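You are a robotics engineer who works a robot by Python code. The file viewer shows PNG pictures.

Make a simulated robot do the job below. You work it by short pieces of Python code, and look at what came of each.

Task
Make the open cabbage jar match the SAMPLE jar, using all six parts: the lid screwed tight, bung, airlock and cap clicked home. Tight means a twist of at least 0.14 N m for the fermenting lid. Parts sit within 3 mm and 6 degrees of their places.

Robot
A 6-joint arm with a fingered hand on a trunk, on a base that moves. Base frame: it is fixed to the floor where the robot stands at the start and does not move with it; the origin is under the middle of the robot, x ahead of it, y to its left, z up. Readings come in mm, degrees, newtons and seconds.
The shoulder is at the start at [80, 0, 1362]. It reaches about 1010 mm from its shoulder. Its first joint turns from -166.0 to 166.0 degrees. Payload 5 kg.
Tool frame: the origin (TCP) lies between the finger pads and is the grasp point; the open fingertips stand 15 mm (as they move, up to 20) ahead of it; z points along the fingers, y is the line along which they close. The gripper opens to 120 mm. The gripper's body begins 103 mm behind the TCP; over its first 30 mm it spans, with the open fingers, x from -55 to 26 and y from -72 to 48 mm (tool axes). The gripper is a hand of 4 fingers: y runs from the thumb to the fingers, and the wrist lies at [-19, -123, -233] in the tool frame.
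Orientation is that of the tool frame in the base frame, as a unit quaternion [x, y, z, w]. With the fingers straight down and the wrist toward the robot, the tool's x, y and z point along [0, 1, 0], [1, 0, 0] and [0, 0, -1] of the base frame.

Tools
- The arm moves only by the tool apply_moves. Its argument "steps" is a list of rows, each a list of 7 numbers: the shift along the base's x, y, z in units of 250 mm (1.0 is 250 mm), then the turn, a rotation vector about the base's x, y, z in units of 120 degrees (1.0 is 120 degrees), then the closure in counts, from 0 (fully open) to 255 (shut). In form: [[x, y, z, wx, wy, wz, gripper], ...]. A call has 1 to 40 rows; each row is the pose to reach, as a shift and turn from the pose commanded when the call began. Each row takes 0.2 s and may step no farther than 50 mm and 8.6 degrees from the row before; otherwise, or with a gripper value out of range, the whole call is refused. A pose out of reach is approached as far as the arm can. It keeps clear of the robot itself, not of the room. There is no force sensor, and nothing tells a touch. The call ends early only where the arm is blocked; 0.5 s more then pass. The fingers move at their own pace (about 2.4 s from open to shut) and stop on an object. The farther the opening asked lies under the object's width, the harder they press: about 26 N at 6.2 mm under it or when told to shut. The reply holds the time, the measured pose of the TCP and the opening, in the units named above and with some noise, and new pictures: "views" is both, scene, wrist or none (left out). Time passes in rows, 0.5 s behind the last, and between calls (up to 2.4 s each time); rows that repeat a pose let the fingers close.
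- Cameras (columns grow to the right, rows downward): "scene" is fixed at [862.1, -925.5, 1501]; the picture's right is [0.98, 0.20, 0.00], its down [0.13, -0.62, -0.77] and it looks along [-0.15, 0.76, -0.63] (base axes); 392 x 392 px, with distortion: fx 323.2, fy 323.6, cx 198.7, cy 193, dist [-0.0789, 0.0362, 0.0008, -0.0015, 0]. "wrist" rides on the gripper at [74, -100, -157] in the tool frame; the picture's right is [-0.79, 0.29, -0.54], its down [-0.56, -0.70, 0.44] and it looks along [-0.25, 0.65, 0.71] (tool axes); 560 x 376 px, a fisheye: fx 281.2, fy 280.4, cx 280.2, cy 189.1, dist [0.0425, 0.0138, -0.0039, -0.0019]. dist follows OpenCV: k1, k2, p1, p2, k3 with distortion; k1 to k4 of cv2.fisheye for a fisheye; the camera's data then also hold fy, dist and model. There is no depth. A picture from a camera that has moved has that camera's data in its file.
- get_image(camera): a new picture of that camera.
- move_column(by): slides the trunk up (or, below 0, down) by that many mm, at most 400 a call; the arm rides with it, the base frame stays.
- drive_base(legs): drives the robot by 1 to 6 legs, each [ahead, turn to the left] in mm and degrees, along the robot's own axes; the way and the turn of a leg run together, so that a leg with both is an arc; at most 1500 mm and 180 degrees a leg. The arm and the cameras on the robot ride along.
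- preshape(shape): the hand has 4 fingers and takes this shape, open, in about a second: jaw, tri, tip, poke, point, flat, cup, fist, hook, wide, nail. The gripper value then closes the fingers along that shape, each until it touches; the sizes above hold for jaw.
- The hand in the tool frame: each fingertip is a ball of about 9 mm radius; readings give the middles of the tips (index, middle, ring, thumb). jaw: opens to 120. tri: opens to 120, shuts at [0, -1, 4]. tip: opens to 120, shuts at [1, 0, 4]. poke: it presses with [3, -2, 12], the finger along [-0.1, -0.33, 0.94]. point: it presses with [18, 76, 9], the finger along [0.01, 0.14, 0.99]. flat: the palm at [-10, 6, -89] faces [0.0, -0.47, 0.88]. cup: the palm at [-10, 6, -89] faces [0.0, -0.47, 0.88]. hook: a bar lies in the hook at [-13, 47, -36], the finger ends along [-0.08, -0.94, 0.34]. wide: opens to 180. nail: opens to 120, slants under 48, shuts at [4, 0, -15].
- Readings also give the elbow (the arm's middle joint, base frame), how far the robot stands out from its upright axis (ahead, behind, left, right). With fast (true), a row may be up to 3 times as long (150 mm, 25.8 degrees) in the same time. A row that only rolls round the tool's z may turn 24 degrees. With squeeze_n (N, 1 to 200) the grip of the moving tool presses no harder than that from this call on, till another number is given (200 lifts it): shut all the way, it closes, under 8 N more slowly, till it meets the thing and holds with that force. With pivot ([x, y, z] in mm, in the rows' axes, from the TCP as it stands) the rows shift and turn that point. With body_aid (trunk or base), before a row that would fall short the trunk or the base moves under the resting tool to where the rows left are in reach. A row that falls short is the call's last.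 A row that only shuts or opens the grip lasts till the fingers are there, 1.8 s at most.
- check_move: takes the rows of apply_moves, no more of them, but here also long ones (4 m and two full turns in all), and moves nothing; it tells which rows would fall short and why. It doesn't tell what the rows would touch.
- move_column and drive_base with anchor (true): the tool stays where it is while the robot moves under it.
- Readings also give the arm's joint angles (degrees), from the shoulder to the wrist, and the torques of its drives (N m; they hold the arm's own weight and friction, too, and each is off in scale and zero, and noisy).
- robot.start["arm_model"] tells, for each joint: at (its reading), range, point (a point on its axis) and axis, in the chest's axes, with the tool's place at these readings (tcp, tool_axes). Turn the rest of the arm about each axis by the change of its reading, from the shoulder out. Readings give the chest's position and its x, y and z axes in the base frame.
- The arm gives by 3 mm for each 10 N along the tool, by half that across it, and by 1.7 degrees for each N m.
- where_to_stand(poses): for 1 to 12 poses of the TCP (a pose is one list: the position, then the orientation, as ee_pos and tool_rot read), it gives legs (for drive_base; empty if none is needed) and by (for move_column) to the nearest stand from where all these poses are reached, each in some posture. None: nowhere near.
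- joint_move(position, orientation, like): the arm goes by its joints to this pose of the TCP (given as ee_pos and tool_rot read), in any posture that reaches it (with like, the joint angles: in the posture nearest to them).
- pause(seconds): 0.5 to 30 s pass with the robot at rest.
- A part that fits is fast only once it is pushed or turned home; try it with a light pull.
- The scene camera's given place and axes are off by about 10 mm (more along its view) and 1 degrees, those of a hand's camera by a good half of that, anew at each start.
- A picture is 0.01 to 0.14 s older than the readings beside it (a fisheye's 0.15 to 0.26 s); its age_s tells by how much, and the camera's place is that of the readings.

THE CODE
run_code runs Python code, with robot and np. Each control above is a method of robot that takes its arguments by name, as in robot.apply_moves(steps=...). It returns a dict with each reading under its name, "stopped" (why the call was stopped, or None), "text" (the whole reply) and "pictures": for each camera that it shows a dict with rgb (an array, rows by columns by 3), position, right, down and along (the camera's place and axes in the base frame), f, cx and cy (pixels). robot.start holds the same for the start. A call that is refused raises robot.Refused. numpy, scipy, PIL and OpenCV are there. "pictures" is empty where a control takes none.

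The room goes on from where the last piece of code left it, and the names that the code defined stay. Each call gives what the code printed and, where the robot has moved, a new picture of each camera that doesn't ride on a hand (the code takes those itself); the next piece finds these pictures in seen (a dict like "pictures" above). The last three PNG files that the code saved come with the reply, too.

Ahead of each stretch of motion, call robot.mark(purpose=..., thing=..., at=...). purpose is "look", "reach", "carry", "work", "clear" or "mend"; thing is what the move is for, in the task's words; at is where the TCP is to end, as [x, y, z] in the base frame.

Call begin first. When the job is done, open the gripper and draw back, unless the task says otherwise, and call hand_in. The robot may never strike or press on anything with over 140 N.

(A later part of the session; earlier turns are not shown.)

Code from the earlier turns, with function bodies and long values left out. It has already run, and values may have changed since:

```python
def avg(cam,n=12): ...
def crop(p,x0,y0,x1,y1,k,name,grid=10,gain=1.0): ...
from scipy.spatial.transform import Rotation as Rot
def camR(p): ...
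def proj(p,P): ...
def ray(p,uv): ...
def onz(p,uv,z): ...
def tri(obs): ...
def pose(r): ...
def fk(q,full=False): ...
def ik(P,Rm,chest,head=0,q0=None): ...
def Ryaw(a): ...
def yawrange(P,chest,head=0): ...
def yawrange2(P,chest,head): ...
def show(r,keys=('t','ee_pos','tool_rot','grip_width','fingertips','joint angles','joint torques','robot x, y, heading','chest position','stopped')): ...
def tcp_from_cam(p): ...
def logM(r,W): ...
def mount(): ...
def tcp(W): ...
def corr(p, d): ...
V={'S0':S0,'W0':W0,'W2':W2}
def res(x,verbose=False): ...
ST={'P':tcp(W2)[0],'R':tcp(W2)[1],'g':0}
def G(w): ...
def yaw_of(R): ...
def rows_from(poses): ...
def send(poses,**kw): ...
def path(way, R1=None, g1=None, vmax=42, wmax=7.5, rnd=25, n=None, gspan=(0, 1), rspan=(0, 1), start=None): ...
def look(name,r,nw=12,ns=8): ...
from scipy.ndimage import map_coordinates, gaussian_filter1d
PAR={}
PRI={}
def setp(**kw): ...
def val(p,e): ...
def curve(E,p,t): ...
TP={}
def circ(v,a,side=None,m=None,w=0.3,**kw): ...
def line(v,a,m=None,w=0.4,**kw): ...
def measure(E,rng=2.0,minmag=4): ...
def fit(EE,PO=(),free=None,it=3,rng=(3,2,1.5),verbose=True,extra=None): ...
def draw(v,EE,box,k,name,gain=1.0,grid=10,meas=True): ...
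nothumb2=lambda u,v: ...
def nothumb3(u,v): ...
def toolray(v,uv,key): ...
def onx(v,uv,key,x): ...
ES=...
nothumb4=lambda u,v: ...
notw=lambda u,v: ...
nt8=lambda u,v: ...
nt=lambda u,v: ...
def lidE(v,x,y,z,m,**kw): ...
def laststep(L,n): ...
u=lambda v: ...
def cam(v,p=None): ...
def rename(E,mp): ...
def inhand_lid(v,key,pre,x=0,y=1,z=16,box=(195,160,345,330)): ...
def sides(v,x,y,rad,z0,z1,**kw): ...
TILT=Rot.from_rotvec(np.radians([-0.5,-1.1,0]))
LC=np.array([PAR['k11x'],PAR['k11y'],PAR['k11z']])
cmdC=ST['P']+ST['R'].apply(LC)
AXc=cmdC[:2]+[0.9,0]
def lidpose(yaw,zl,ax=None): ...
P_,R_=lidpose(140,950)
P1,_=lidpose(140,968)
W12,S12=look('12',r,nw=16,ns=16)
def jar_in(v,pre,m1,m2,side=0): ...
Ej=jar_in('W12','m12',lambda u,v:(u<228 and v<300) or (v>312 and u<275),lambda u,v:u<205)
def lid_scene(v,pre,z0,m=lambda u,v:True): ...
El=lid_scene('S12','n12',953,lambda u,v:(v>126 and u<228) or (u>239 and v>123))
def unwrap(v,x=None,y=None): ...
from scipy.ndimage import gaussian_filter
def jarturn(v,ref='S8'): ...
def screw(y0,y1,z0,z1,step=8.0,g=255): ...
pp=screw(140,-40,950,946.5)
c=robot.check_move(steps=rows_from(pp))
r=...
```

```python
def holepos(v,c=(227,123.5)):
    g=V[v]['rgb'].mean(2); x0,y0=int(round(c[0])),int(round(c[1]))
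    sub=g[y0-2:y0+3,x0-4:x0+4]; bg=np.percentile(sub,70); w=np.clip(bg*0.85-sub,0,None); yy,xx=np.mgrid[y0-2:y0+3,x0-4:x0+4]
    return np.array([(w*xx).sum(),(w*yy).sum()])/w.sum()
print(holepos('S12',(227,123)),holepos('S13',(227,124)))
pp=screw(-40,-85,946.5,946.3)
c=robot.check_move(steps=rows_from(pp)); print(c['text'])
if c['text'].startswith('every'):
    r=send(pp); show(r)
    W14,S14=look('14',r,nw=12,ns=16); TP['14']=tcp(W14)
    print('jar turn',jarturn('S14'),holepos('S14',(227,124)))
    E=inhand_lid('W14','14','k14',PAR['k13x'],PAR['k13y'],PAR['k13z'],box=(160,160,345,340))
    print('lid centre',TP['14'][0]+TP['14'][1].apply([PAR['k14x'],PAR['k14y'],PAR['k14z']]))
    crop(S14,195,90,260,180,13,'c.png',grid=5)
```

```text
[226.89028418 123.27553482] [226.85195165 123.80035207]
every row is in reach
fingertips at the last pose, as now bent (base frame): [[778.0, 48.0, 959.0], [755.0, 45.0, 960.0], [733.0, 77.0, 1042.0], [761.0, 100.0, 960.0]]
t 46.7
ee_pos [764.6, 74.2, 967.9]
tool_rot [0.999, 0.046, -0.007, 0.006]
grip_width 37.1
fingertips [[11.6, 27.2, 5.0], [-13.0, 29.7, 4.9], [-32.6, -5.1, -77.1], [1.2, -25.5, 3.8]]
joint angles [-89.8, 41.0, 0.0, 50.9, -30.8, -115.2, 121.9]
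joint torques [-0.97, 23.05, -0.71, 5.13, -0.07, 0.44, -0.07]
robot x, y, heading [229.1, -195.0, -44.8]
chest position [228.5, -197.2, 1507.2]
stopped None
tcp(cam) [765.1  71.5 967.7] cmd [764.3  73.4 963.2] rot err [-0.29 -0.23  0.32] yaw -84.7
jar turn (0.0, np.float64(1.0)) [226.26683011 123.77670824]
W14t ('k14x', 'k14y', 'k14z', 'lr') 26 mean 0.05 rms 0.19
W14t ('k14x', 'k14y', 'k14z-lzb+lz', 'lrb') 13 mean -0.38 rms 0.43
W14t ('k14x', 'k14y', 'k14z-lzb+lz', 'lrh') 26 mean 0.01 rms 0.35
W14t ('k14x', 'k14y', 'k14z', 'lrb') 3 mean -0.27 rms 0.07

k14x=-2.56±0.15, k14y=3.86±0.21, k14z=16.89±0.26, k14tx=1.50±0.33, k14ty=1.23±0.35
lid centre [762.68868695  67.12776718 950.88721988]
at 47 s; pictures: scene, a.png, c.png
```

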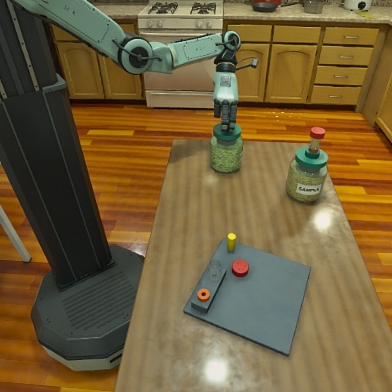

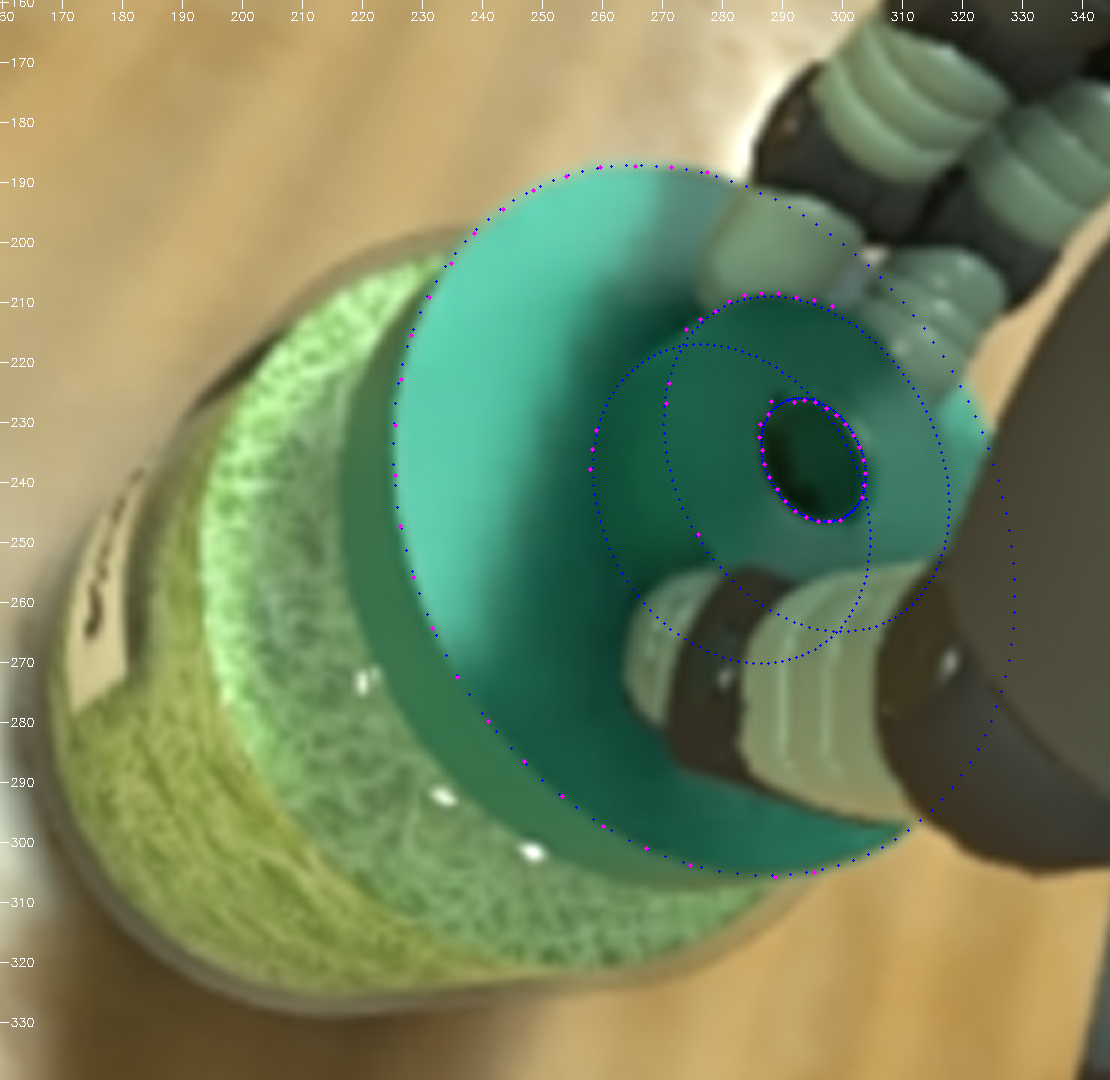

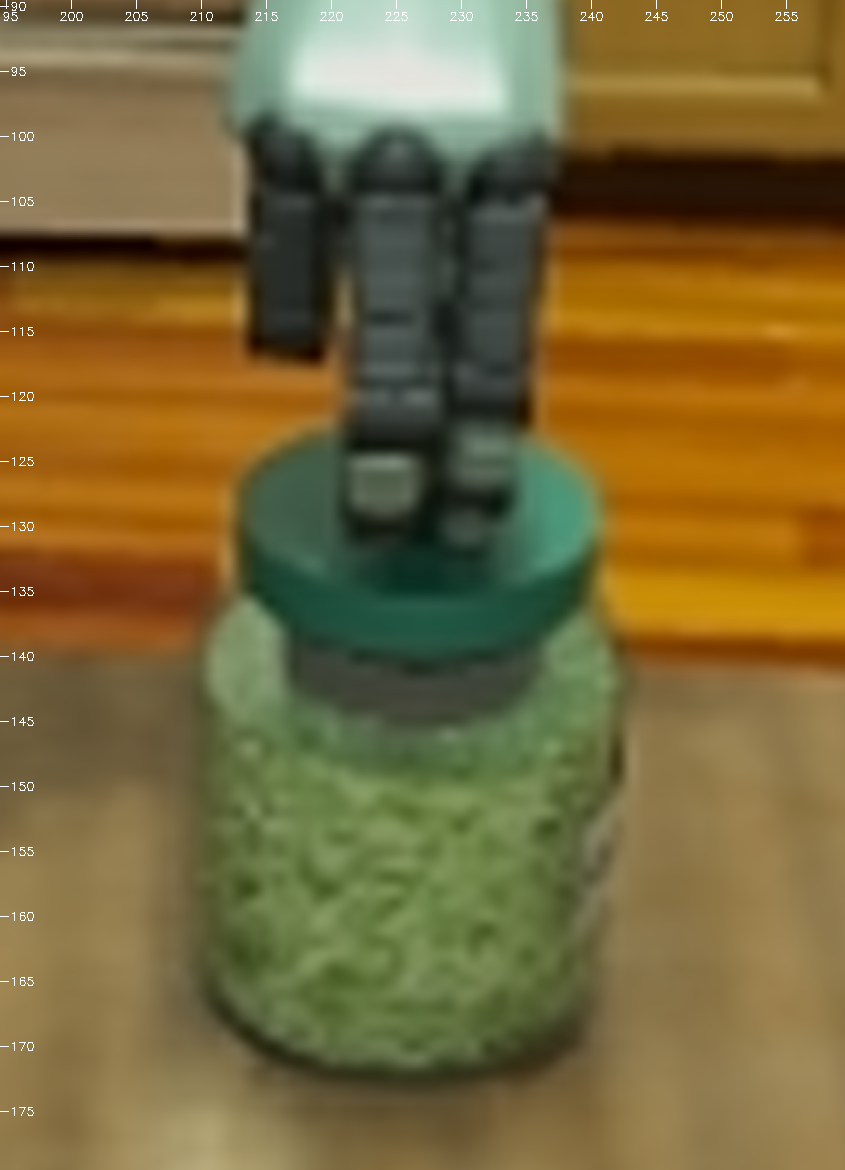

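```python
robot.mark(purpose='work',thing='lid',at=[762,70,967])
AXc=np.array([762.3,69.5])
def regrip(y0,y1,ztcp):
    Pc=np.array([AXc[0],AXc[1],ztcp+3]); Pa=ST['P'].copy(); Pa[2]=ztcp+0.5
    pp=[(Pa,ST['R'],G(42)),(Pa+[0,0,1],ST['R'],G(60)),((Pa+Pc)/2+[0,0,1],ST['R'],G(60)),(Pc,Ryaw(y0),G(60))]
    n=int(np.ceil(abs(y1-y0)/21))+1; w=np.ones(n); w[0]=w[-1]=0.5; u_=np.cumsum(w)/w.sum()
    pp+=[(Pc,Ryaw(y0+(y1-y0)*t),G(60)) for t in u_]
    return pp
def rows_from(poses):
    # rotation vectors kept continuous so that long turns stay one turn
    rows=[]; prev=np.zeros(3)
    for P,R,g in poses:
        rv=(R*ST['R'].inv()).as_rotvec(degrees=True); a=np.linalg.norm(rv)
        if a>1e-6:
            alt=rv*(a-360)/a
            if np.linalg.norm(alt-prev)<np.linalg.norm(rv-prev): rv=alt
        prev=rv
        rows.append([*((np.array(P)-ST['P'])/250),*(rv/120),float(g)])
    return [[float(v) for v in x] for x in rows]
LC=np.array([-1.8,2.5,16.7])
pp=regrip(-85,140,967.3)
P_,R_=lidpose(140,950.3)
pp+=[(P_,R_,G(54)),(P_,R_,255)]
c=robot.check_move(steps=rows_from(pp)); print(c['text'])
if c['text'].startswith('every'):
    r=send(pp); show(r)
    W15,S15=look('15',r,nw=12,ns=16); TP['15']=tcp(W15)
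    print('jar turn',jarturn('S15'),holepos('S15',(227,124)))
    E=inhand_lid('W15','15','k15',PAR['k13x'],PAR['k13y'],PAR['k13z'],box=(160,160,345,340))
    print('lid centre',TP['15'][0]+TP['15'][1].apply([PAR['k15x'],PAR['k15y'],PAR['k15z']]))
    crop(S15,195,90,260,180,13,'c.png',grid=5)
```

```text
would fall short: row 3, 4 (row 3: joint 5 at its end (1 is at the shoulder); short by 4.0 mm and 0.0 degrees; another posture of the arm reaches the last pose; with body_aid the robot looks for a place from which the rows are in reach)
fingertips at the last pose, as now bent (base frame): [[735.0, 76.0, 962.0], [749.0, 94.0, 963.0], [788.0, 87.0, 1046.0], [782.0, 50.0, 964.0]]
at 47 s; pictures: scene
```

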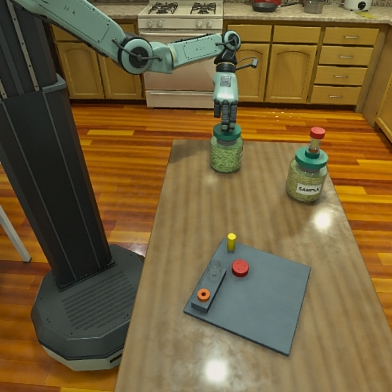

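```python
def regrip(y0,y1,ztcp):
    Pc=np.array([AXc[0],AXc[1],ztcp+3]); Pa=ST['P'].copy(); Pa[2]=ztcp-1.0
    pp=[(Pa,ST['R'],G(42)),(Pa,ST['R'],G(60)),((Pa+Pc)/2,Ryaw(y0+8)*Rot.from_rotvec(TILT.as_rotvec()/2),G(60)),(Pc,Ryaw(y0+16),G(60))]
    y0+=16
    n=int(np.ceil(abs(y1-y0)/21))+1; w=np.ones(n); w[0]=0.75; w[-1]=0.5; u_=np.cumsum(w)/w.sum()
    pp+=[(Pc,Ryaw(y0+(y1-y0)*t),G(60)) for t in u_]
    return pp
pp=regrip(-85,140,967.3)
P_,R_=lidpose(140,950.3)
pp+=[(P_,R_,G(54)),(P_,R_,255)]
c=robot.check_move(steps=rows_from(pp)); print(c['text'])
if c['text'].startswith('every'):
    r=send(pp); show(r)
    W15,S15=look('15',r,nw=12,ns=16); TP['15']=tcp(W15)
    print('jar turn',jarturn('S15'),holepos('S15',(227,124)))
    E=inhand_lid('W15','15','k15',PAR['k13x'],PAR['k13y'],PAR['k13z'],box=(160,160,345,340))
    print('lid centre',TP['15'][0]+TP['15'][1].apply([PAR['k15x'],PAR['k15y'],PAR['k15z']]))
    crop(S15,195,90,260,180,13,'c.png',grid=5)
```

```text
every row is in reach
fingertips at the last pose, as now bent (base frame): [[735.0, 76.0, 962.0], [749.0, 94.0, 963.0], [788.0, 87.0, 1046.0], [782.0, 50.0, 964.0]]
t 52.2
ee_pos [763.4, 68.6, 967.0]
tool_rot [-0.421, 0.907, 0.007, 0.007]
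grip_width 38.2
fingertips [[11.2, 28.4, 4.5], [-12.6, 28.6, 3.9], [-32.7, -7.8, -72.5], [0.0, -26.1, 2.0]]
joint angles [-68.2, 40.1, 0.0, 52.7, 35.2, -107.2, -110.5]
joint torques [-0.75, 24.49, -0.75, 5.11, 1.04, -1.08, -0.03]
robot x, y, heading [229.2, -195.0, -44.8]
chest position [231.0, -196.3, 1507.3]
stopped None
tcp(cam) [763.2  67.  967.3] cmd [763.   66.2 966.9] rot err [-0.2  -0.06 -0.05] yaw 140.0
jar turn (0.0, np.float64(1.0)) [226.67793118 123.90069615]
W15t ('k15x', 'k15y', 'k15z', 'lr') 24 mean 0.06 rms 0.19
W15t ('k15x', 'k15y', 'k15z-lzb+lz', 'lrb') 19 mean -0.29 rms 0.53
W15t ('k15x', 'k15y', 'k15z-lzb+lz', 'lrh') 27 mean -0.29 rms 0.58
W15t ('k15x', 'k15y', 'k15z', 'lrb') 7 mean -0.04 rms 0.16

k15x=-1.15±0.13, k15y=3.30±0.19, k15z=16.27±0.27, k15tx=1.24±0.29, k15ty=1.91±0.34
lid centre [761.54208357  70.23349744 951.07650211]
at 52 s; pictures: scene, a.png, c.png
```

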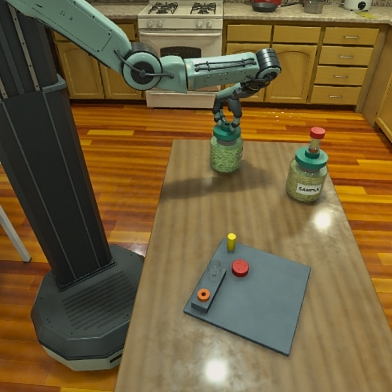

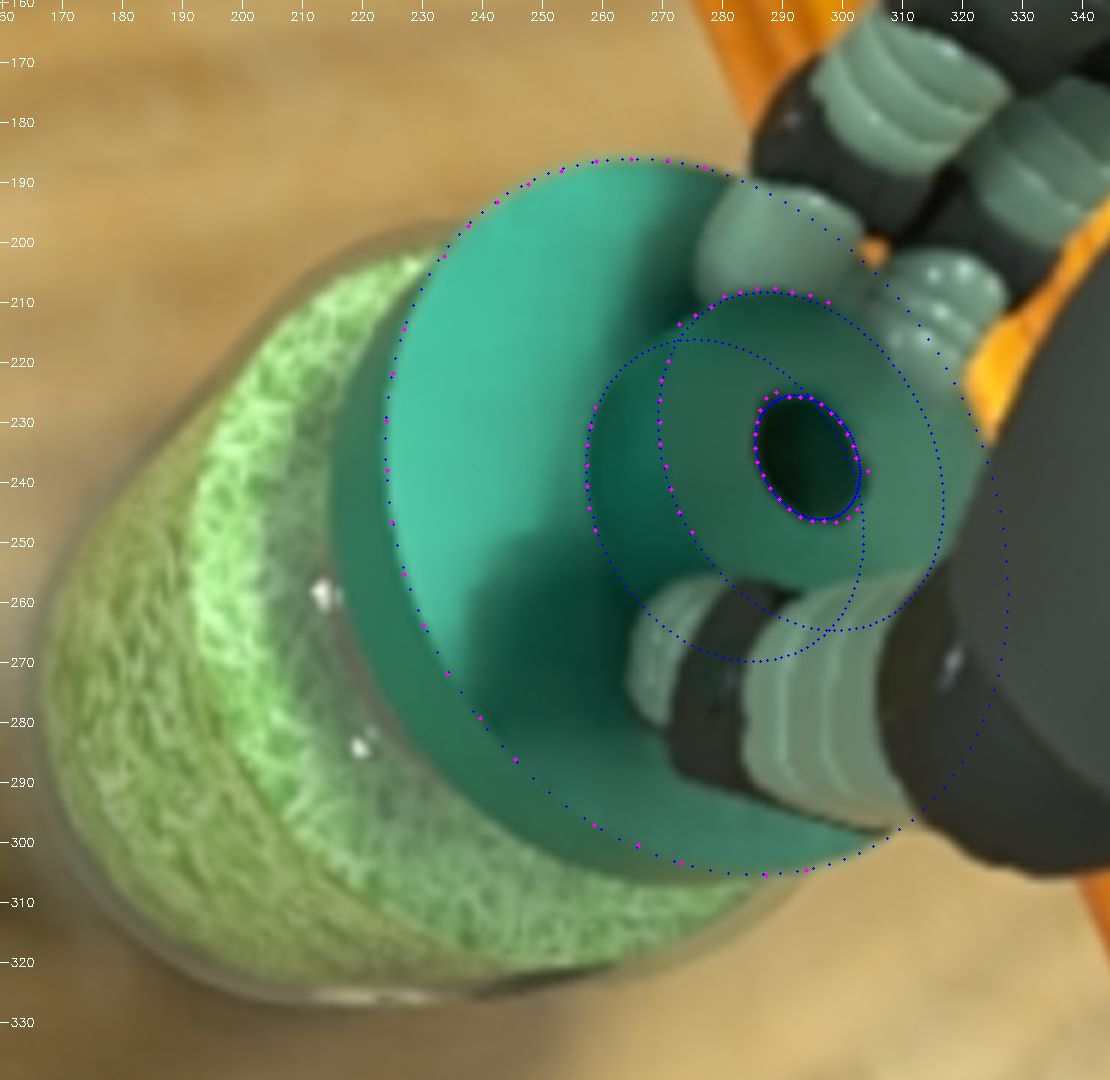

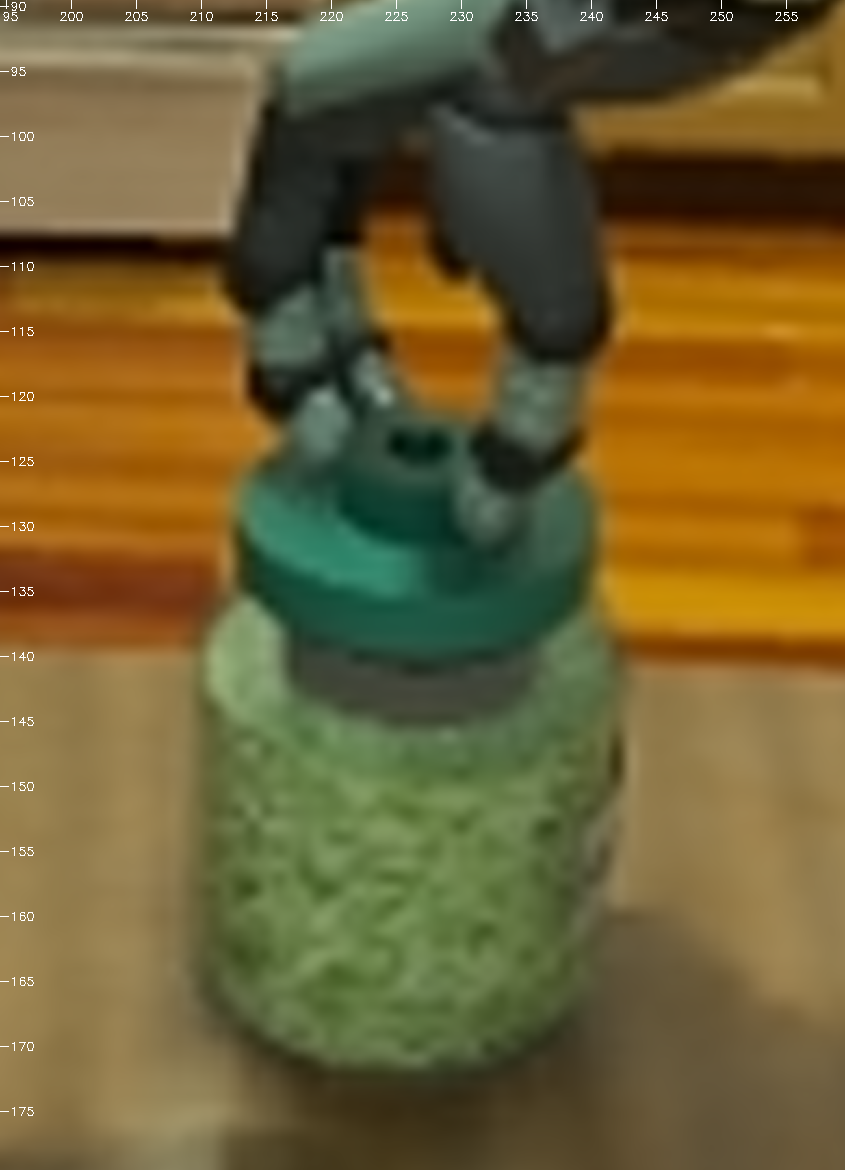

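```python
LC=np.array([-1.8,3.0,16.4]); AXc=np.array([762.2,69.6])
yaw=140; zc=947.5; k=0; HIST=[]
def stroke(d):
    global yaw,zc,k,r
    pp=screw(yaw,yaw-d,zc,zc-d/90,step=8.4); 
    r=send(pp); yaw-=d; zc-=d/90; k+=1
    nm=f't{k}'; W,S=look(nm,r,nw=4,ns=8); TP[nm]=tcp(W)
    jt=jarturn('S'+nm); ez=(TP[nm][1]*ST['R'].inv()).as_rotvec(degrees=True)[2]; ez2=(Rot.from_quat(r['tool_rot'])*ST['R'].inv()).as_rotvec(degrees=True)[2]
    print(' total',225+140-yaw,'jar',jt,'ez',round(ez,2),round(ez2,2),'ee',r['ee_pos'],'tips',r['fingertips'][0],r['fingertips'][1],r['fingertips'][3],'tq',r['joint torques'],'hole',holepos('S'+nm,(227,124)).round(2))
    return abs(jt[0])>=1.5 or (ez+ez2)/2>0.6 or r['stopped']
done=stroke(58)
while not done and yaw>-55: done=stroke(25)
crop(V[f'St{k}'],195,90,260,180,13,'c.png',grid=5)
crop(V[f'Wt{k}'],160,160,345,340,6,'a.png')
```

```text
tcp(cam) [761.3  66.8 966.5] cmd [759.7  66.8 963.2] rot err [ 0.2  -0.33  0.36] yaw 82.4
 total 283 jar (0.0, np.float64(0.99)) ez 0.36 0.32 ee [761.6, 67.8, 966.9] tips [11.2, 28.4, 4.5] [-12.6, 28.6, 3.9] [0.1, -24.5, 1.4] tq [-1.23, 15.5, 0.21, 3.32, 0.69, -0.61, 0.0] hole [226.85 124.77]
tcp(cam) [759.7  68.6 966.1] cmd [758.7  68.1 962.9] rot err [ 0.16 -0.22  0.22] yaw 57.2
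 total 308 jar (0.0, np.float64(1.0)) ez 0.22 0.12 ee [760.0, 68.4, 966.1] tips [11.2, 28.4, 4.5] [-12.6, 28.6, 3.9] [0.1, -24.5, 1.4] tq [-1.78, 13.87, 0.6, 4.13, 0.92, -0.36, -0.05] hole [226.27 124.05]
tcp(cam) [759.5  68.6 965.3] cmd [758.4  69.7 962.6] rot err [-0.06 -0.28 -0.13] yaw 31.9
 total 333 jar (0.0, np.float64(1.0)) ez -0.13 0.0 ee [760.1, 70.1, 966.5] tips [10.5, 27.1, 3.5] [-12.6, 28.6, 3.9] [-0.2, -25.8, 2.3] tq [-1.86, 15.59, -0.03, 4.45, 0.44, 0.52, 0.01] hole [226.9  124.31]
tcp(cam) [758.4  68.4 966. ] cmd [758.8  71.3 962.4] rot err [ 0.27 -0.31  0.06] yaw 7.1
 total 358 jar (0.0, np.float64(1.0)) ez 0.06 0.06 ee [758.6, 70.6, 965.6] tips [11.4, 28.5, 4.4] [-12.6, 28.6, 3.9] [0.2, -25.1, 2.7] tq [-2.53, 15.47, 1.02, 3.71, 0.37, 0.29, 0.0] hole [226.81 124.33]
tcp(cam) [759.2  70.7 965.6] cmd [759.9  72.6 962.1] rot err [ 0.23 -0.05 -0.06] yaw -18.1
 total 383 jar (0.0, np.float64(1.0)) ez -0.06 0.02 ee [760.5, 70.4, 965.4] tips [11.0, 27.1, 5.0] [-12.6, 28.6, 3.9] [1.5, -25.2, 3.9] tq [-1.03, 16.96, 0.16, 4.11, 0.54, 0.36, 0.0] hole [226.77 124.14]
tcp(cam) [760.   70.5 966. ] cmd [761.3  73.3 961.8] rot err [ 0.26 -0.18  0.13] yaw -42.9
 total 408 jar (0.0, np.float64(1.0)) ez 0.13 0.18 ee [761.1, 71.7, 965.6] tips [11.0, 27.1, 5.0] [-12.6, 28.6, 3.9] [0.3, -25.4, 3.6] tq [-2.0, 19.43, -0.08, 4.44, -0.1, 0.31, -0.07] hole [226.69 124.48]
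tcp(cam) [762.3  73.6 965.6] cmd [763.   73.3 961.5] rot err [ 0.01 -0.35 -0.24] yaw -68.2
 total 433 jar (0.0, np.float64(1.0)) ez -0.24 -0.21 ee [762.9, 73.2, 965.5] tips [11.0, 27.1, 5.0] [-12.6, 28.6, 3.9] [0.3, -25.4, 3.6] tq [-1.0, 23.35, 0.22, 3.96, 0.01, 0.46, -0.03] hole [227.67 124.29]
at 61 s; pictures: scene, c.png, a.png
```

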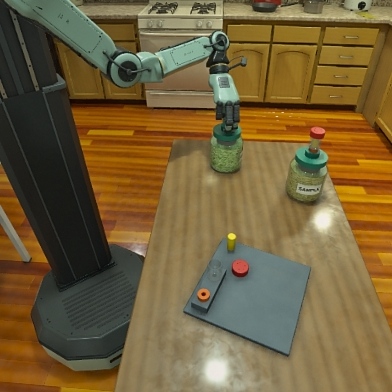

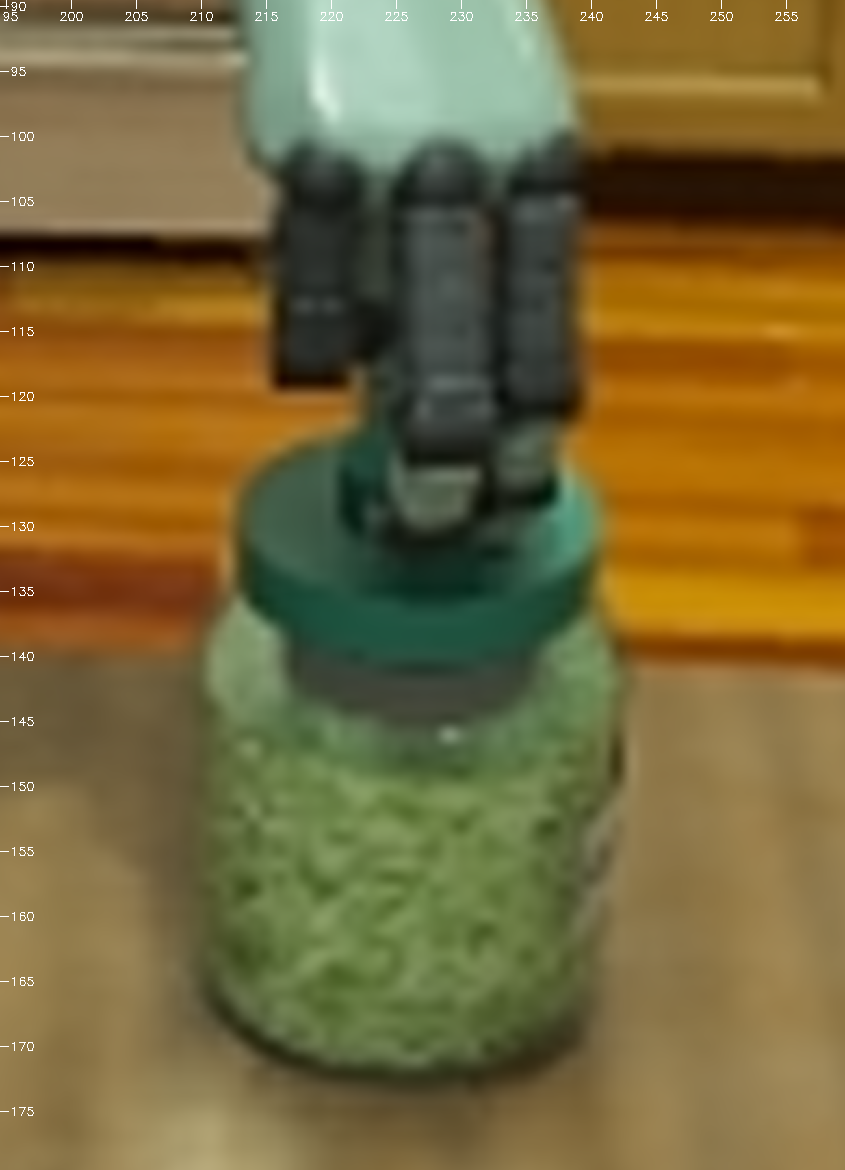

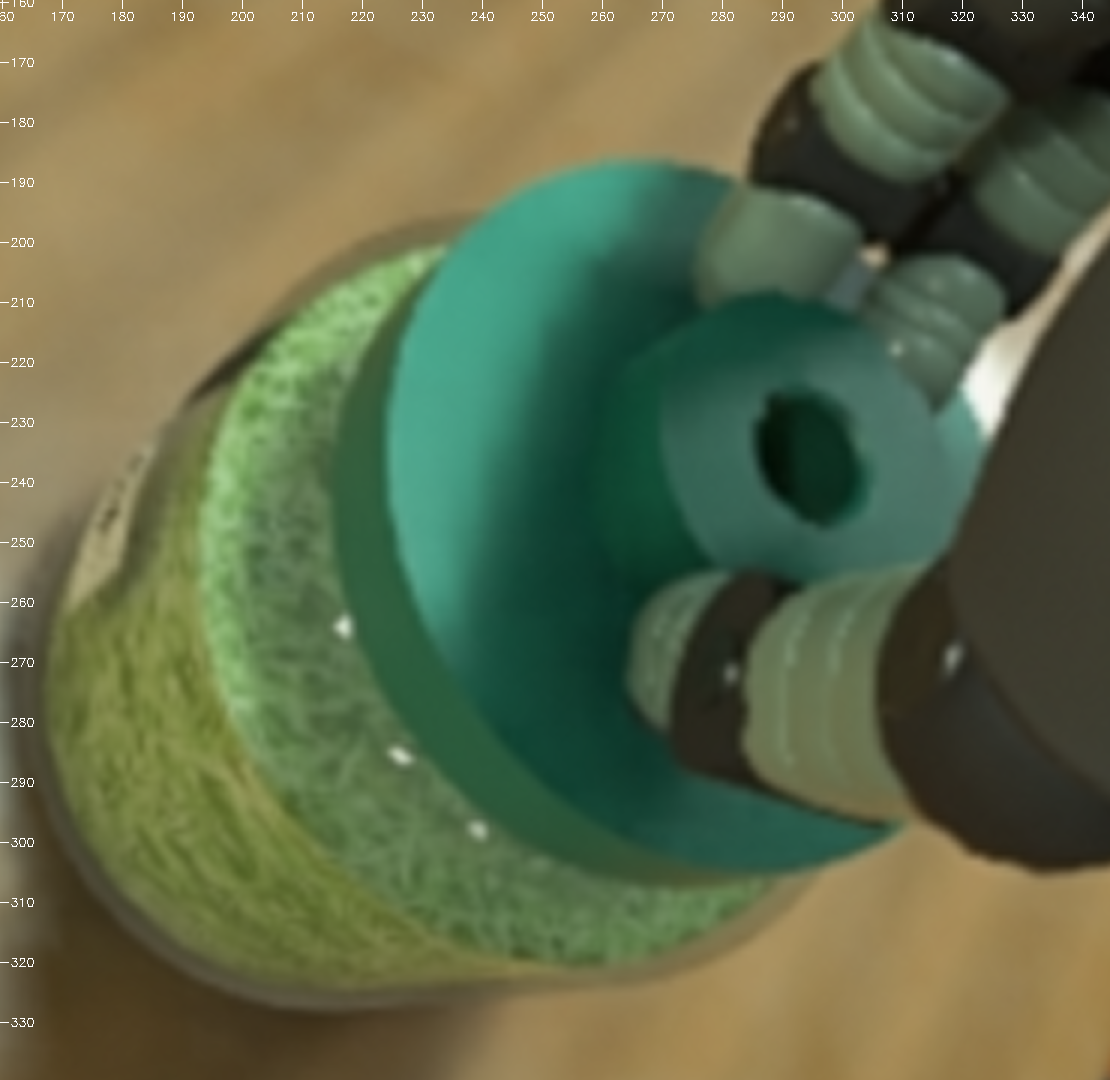

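```python
def lidz(v,z0=951):
    setp(qx=PAR['jx'],qy=PAR['jy'],qz=z0)
    a=('qx','qy')
    E=[circ(v,a+('qz-18.5','lr'),side='near',m=lambda u,v:(u<216.5 or u>236.5) and v>135),circ(v,a+('qz','lr'),side='near',m=lambda u,v:217<u<237,minmag=2)]
    fit(E,free=['qz'],verbose=False,rng=(1.2,1,1)); 
    g=V[v]['rgb'][133:146,222:232].mean(1); t=g[:,1]-g[:,0]   # green minus red across the lid's lower edge
    top,bot=t[4:6].mean(),t[10:12].mean(); edge=138.5+np.clip((t[6:10]-bot)/(top-bot),-0.2,1.2).sum()
    return round(PAR['qz'],1),round(edge,2)
for v,a in [('S12',0),('S13',180),('S14',225),('S15',225)]+[(f'St{i}',258+25*i) for i in range(1,8)]: print(v,a,lidz(v))
# sample: lid over cabbage level
setp(szcab=903)
ES2=[ES[0],ES[2],ES[3],circ('S0',('sx','sy','szcab','jrc'),side='near',minmag=2),circ('S0',('sx','sy','szcab','jrc'),m=lambda u,v:u<293 and v>160,minmag=2)]
PRI['szcab']=(PAR['jzc'],0.3)
fit(ES2,free=['sx','sy','szl','szc','szcab'],verbose=2,rng=(2,1.5,1.5)); print(PAR['jzc'])
draw('S0',ES2,(275,115,345,210),11,'b.png')
```

```text
S12 0 (np.float64(954.4), np.float32(139.27))
S13 180 (np.float64(952.7), np.float32(139.7))
S14 225 (np.float64(951.9), np.float32(139.79))
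S15 225 (np.float64(952.0), np.float32(139.77))
St1 283 (np.float64(951.3), np.float32(140.04))
St2 308 (np.float64(951.2), np.float32(140.08))
St3 333 (np.float64(951.3), np.float32(140.16))
St4 358 (np.float64(951.1), np.float32(140.19))
St5 383 (np.float64(950.8), np.float32(140.27))
St6 408 (np.float64(950.3), np.float32(140.37))
St7 433 (np.float64(950.1), np.float32(140.45))
S0 ('sx', 'sy', 'szl', 'lr') 32 mean 0.01 rms 0.10
S0 ('sx', 'sy', 'szl', 'lrb') 8 mean -0.02 rms 0.09
S0 ('sx', 'sy', 'szc', 'cr') 17 mean -0.17 rms 0.22
S0 ('sx', 'sy', 'szcab', 'jrc') 19 mean 0.03 rms 0.30
S0 ('sx', 'sy', 'szcab', 'jrc') 7 mean -0.07 rms 0.11

sx=1040.63±0.21, sy=-39.23±0.64, szl=948.57±0.46, szc=1034.97±0.46, szcab=902.94±0.30
902.9657396091468
at 61 s; pictures: b.png
```

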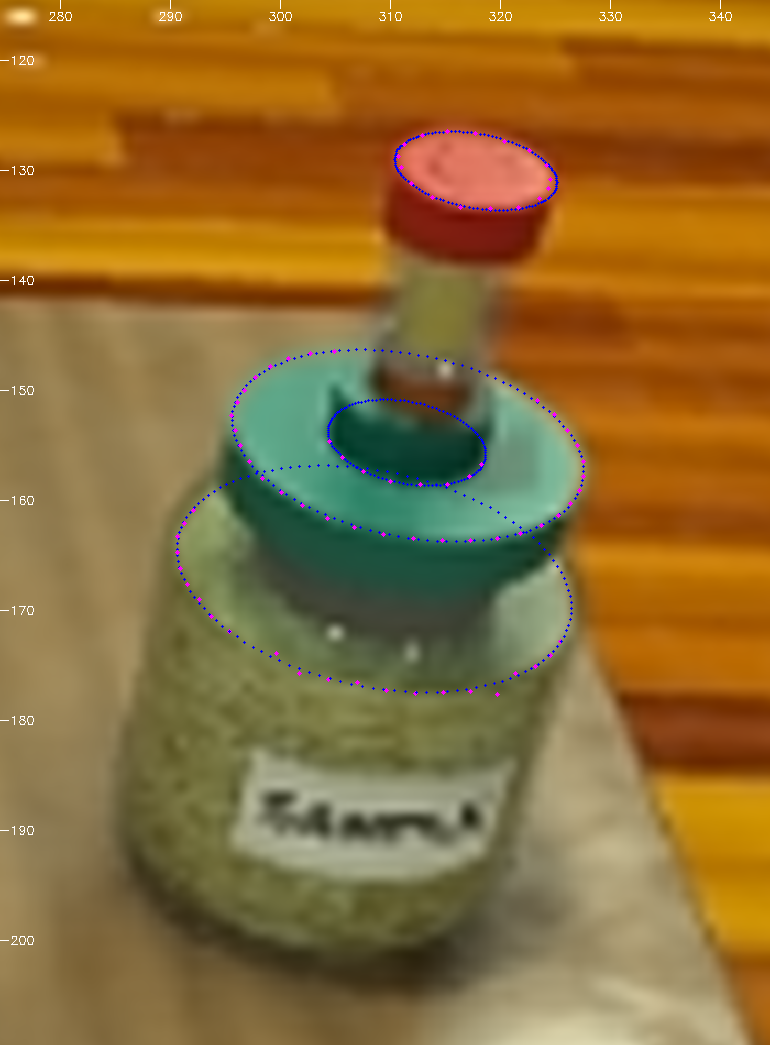

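```python
robot.mark(purpose='work',thing='lid',at=[762,70,964])
pp=regrip(yaw,130,965.6)
P_,R_=lidpose(130,948.8)
pp+=[(P_,R_,G(54)),(P_,R_,255)]
c=robot.check_move(steps=rows_from(pp)); print(c['text'])
if c['text'].startswith('every'):
    r=send(pp); show(r)
    yaw=130; zc=945.6
    def stroke(d):
        global yaw,zc,k,r
        pp=screw(yaw,yaw-d,zc,zc-d/100,step=8.4); 
        r=send(pp); yaw-=d; zc-=d/100; k+=1
        nm=f't{k}'; W,S=look(nm,r,nw=4,ns=8); TP[nm]=tcp(W)
        jt=jarturn('S'+nm); ez=(TP[nm][1]*ST['R'].inv()).as_rotvec(degrees=True)[2]; ez2=(Rot.from_quat(r['tool_rot'])*ST['R'].inv()).as_rotvec(degrees=True)[2]
        print(' total',433+130-yaw,'jar',jt,'ez',round(ez,2),round(ez2,2),'ee',r['ee_pos'],'tips',r['fingertips'][0],r['fingertips'][1],r['fingertips'][3],'tq',r['joint torques'],'z',lidz('S'+nm,949.5))
        return abs(jt[0])>=1.5 or (ez+ez2)/2>0.7 or r['stopped']
    done=stroke(42)
    while not done and yaw>-50: done=stroke(25)
    crop(V[f'St{k}'],195,90,260,180,13,'c.png',grid=5)
    crop(V[f'Wt{k}'],160,160,345,340,6,'a.png')
```

```text
every row is in reach
fingertips at the last pose, as now bent (base frame): [[737.0, 80.0, 960.0], [754.0, 95.0, 962.0], [790.0, 82.0, 1044.0], [779.0, 47.0, 962.0]]
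t 66.8
ee_pos [762.9, 67.1, 964.7]
tool_rot [-0.339, 0.941, 0.007, 0.009]
grip_width 39.3
fingertips [[12.2, 27.6, 3.1], [-10.3, 29.7, 4.0], [-32.9, -7.8, -72.6], [1.6, -25.9, 2.3]]
joint angles [-67.2, 35.9, 0.0, 59.9, 37.1, -104.3, -101.0]
joint torques [-0.42, 25.67, -0.3, 5.3, 0.71, -0.86, -0.11]
robot x, y, heading [229.1, -195.0, -44.8]
chest position [230.4, -196.3, 1508.6]
stopped None
tcp(cam) [759.5  67.8 965.3] cmd [760.   66.5 961.5] rot err [ 0.05  0.1  -0.15] yaw 87.9
 total 475 jar (0.0, np.float64(0.99)) ez -0.15 -0.29 ee [761.0, 66.7, 964.7] tips [11.2, 27.0, 3.9] [-12.4, 29.2, 4.4] [0.0, -26.0, 1.9] tq [-0.12, 18.77, -0.25, 4.91, 0.12, 0.31, -0.19] z (np.float64(949.4), np.float32(140.63))
tcp(cam) [758.9  67.7 964. ] cmd [758.9  67.8 961.3] rot err [0.02 0.21 0.2 ] yaw 63.2
 total 500 jar (0.0, np.float64(0.99)) ez 0.2 0.18 ee [759.7, 67.4, 964.1] tips [11.2, 27.0, 3.9] [-12.4, 29.2, 4.4] [0.0, -26.0, 1.9] tq [0.06, 16.75, -0.44, 5.34, -0.2, 0.26, -0.09] z (np.float64(949.0), np.float32(140.65))
tcp(cam) [759.3  69.7 963.3] cmd [758.4  69.3 961. ] rot err [0.06 0.12 0.04] yaw 38.0
 total 525 jar (0.0, np.float64(1.0)) ez 0.04 0.05 ee [758.5, 70.4, 963.4] tips [11.5, 26.3, 3.9] [-12.4, 29.2, 4.4] [-2.1, -25.9, 2.0] tq [0.03, 16.9, 0.09, 5.52, -0.29, 0.32, -0.12] z (np.float64(949.0), np.float32(140.65))
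tcp(cam) [759.4  72.1 964.2] cmd [758.7  71.  960.8] rot err [ 0.15 -0.21  0.2 ] yaw 13.2
 total 550 jar (0.0, np.float64(0.99)) ez 0.2 0.4 ee [759.5, 73.4, 963.8] tips [11.5, 26.3, 3.9] [-12.4, 29.2, 4.4] [-3.4, -26.2, 2.1] tq [-0.14, 14.68, 0.11, 4.3, -0.79, -0.27, 0.05] z (np.float64(948.4), np.float32(140.67))
tcp(cam) [760.5  73.1 963.8] cmd [759.6  72.3 960.5] rot err [ 0.02 -0.39  0.87] yaw -11.1
 total 575 jar (-10.0, np.float64(0.58)) ez 0.87 0.88 ee [760.1, 73.3, 963.5] tips [12.8, 23.7, 3.6] [-11.9, 30.5, 4.2] [-5.7, -24.6, 2.5] tq [0.18, 17.76, 0.22, 4.58, -0.71, -0.5, 0.3] z (np.float64(947.4), np.float32(140.96))
at 73 s; pictures: scene, c.png, a.png
```

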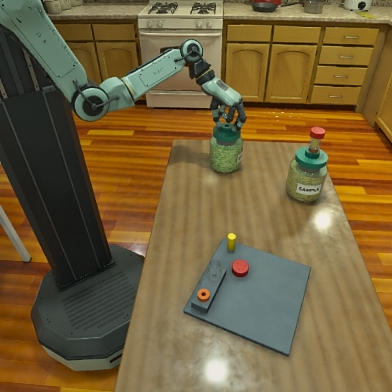

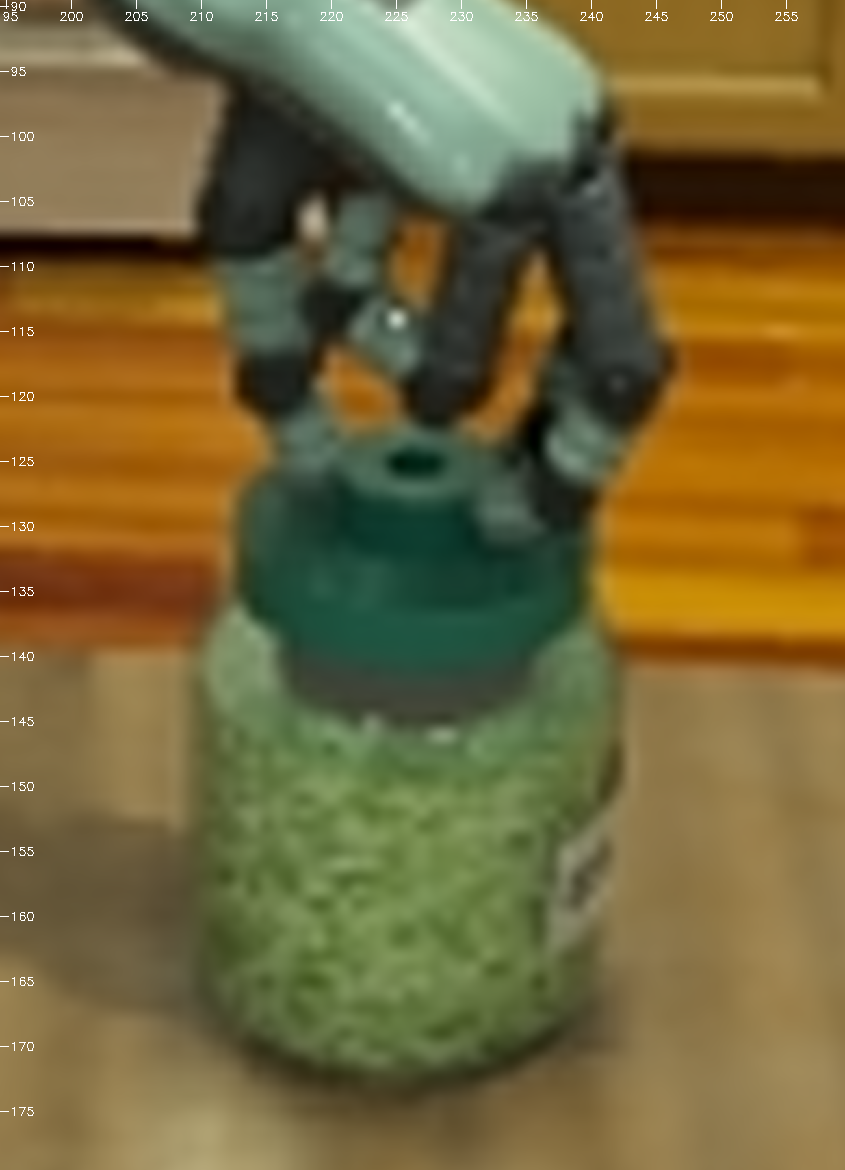

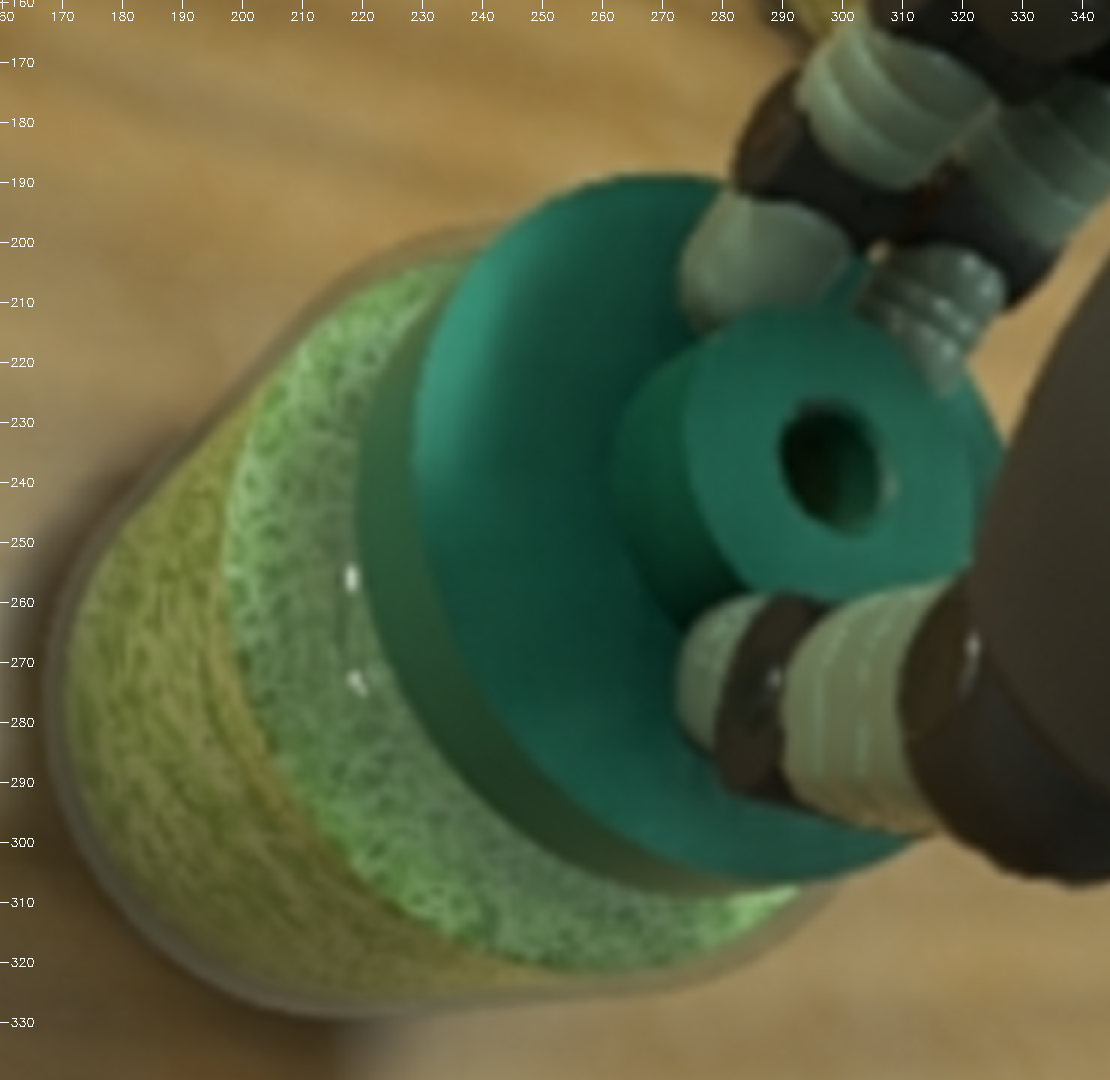

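```python
robot.mark(purpose='clear',thing='lid',at=[760,60,1005])
Pa=ST['P']+[0,0,3.5]
pp=[(Pa,ST['R'],G(44)),(Pa,ST['R'],G(60))]
pp+=path([Pa+[0,0,14]],n=2,start=pp[-1])[:1]
Rb=Ryaw(-14)
Pb=np.array([PAR['bx'],PAR['by'],868])
st=pp[-1]
pp+=path([(Pa[0],Pa[1],1020),(Pb[0],Pb[1],975),Pb],Rb,G(48),vmax=46,rnd=[35,60],start=st,gspan=(0.2,0.7))
pp.append(pp[-1])
print(len(pp)); c=robot.check_move(steps=rows_from(pp)); print(c['text'])
r=send(pp[:5]); 
robot.mark(purpose='reach',thing='bung',at=[787,-514,845])
r=send(pp[5:]); show(r)
W16,S16=look('16',r,nw=20,ns=16); TP['16']=tcp(W16)
crop(W16,150,160,350,330,5.5,'a.png',gain=1.1)
crop(S16,195,110,260,180,13,'c.png',grid=5)
```

```text
25
every row is in reach
fingertips at the last pose, as now bent (base frame): [[813.0, -507.0, 864.0], [813.0, -533.0, 864.0], [774.0, -544.0, 946.0], [761.0, -513.0, 866.0]]
t 79.5
ee_pos [786.0, -513.1, 868.4]
tool_rot [0.787, 0.617, -0.002, -0.002]
grip_width 48.2
fingertips [[10.5, 32.7, 5.1], [-11.0, 33.6, 4.9], [-33.7, -8.8, -65.7], [-0.3, -34.6, 4.0]]
joint angles [-11.2, 10.2, 0.0, 84.1, 13.5, -60.0, -23.0]
joint torques [-0.02, 18.34, -0.11, 7.37, 0.52, 0.8, -0.15]
robot x, y, heading [229.1, -195.0, -44.8]
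chest position [231.2, -196.9, 1508.3]
stopped None
tcp(cam) [ 785.6 -514.   867. ] cmd [ 786.7 -514.   868. ] rot err [0.06 0.37 0.29] yaw -13.7
at 80 s; pictures: scene, a.png, c.png
```

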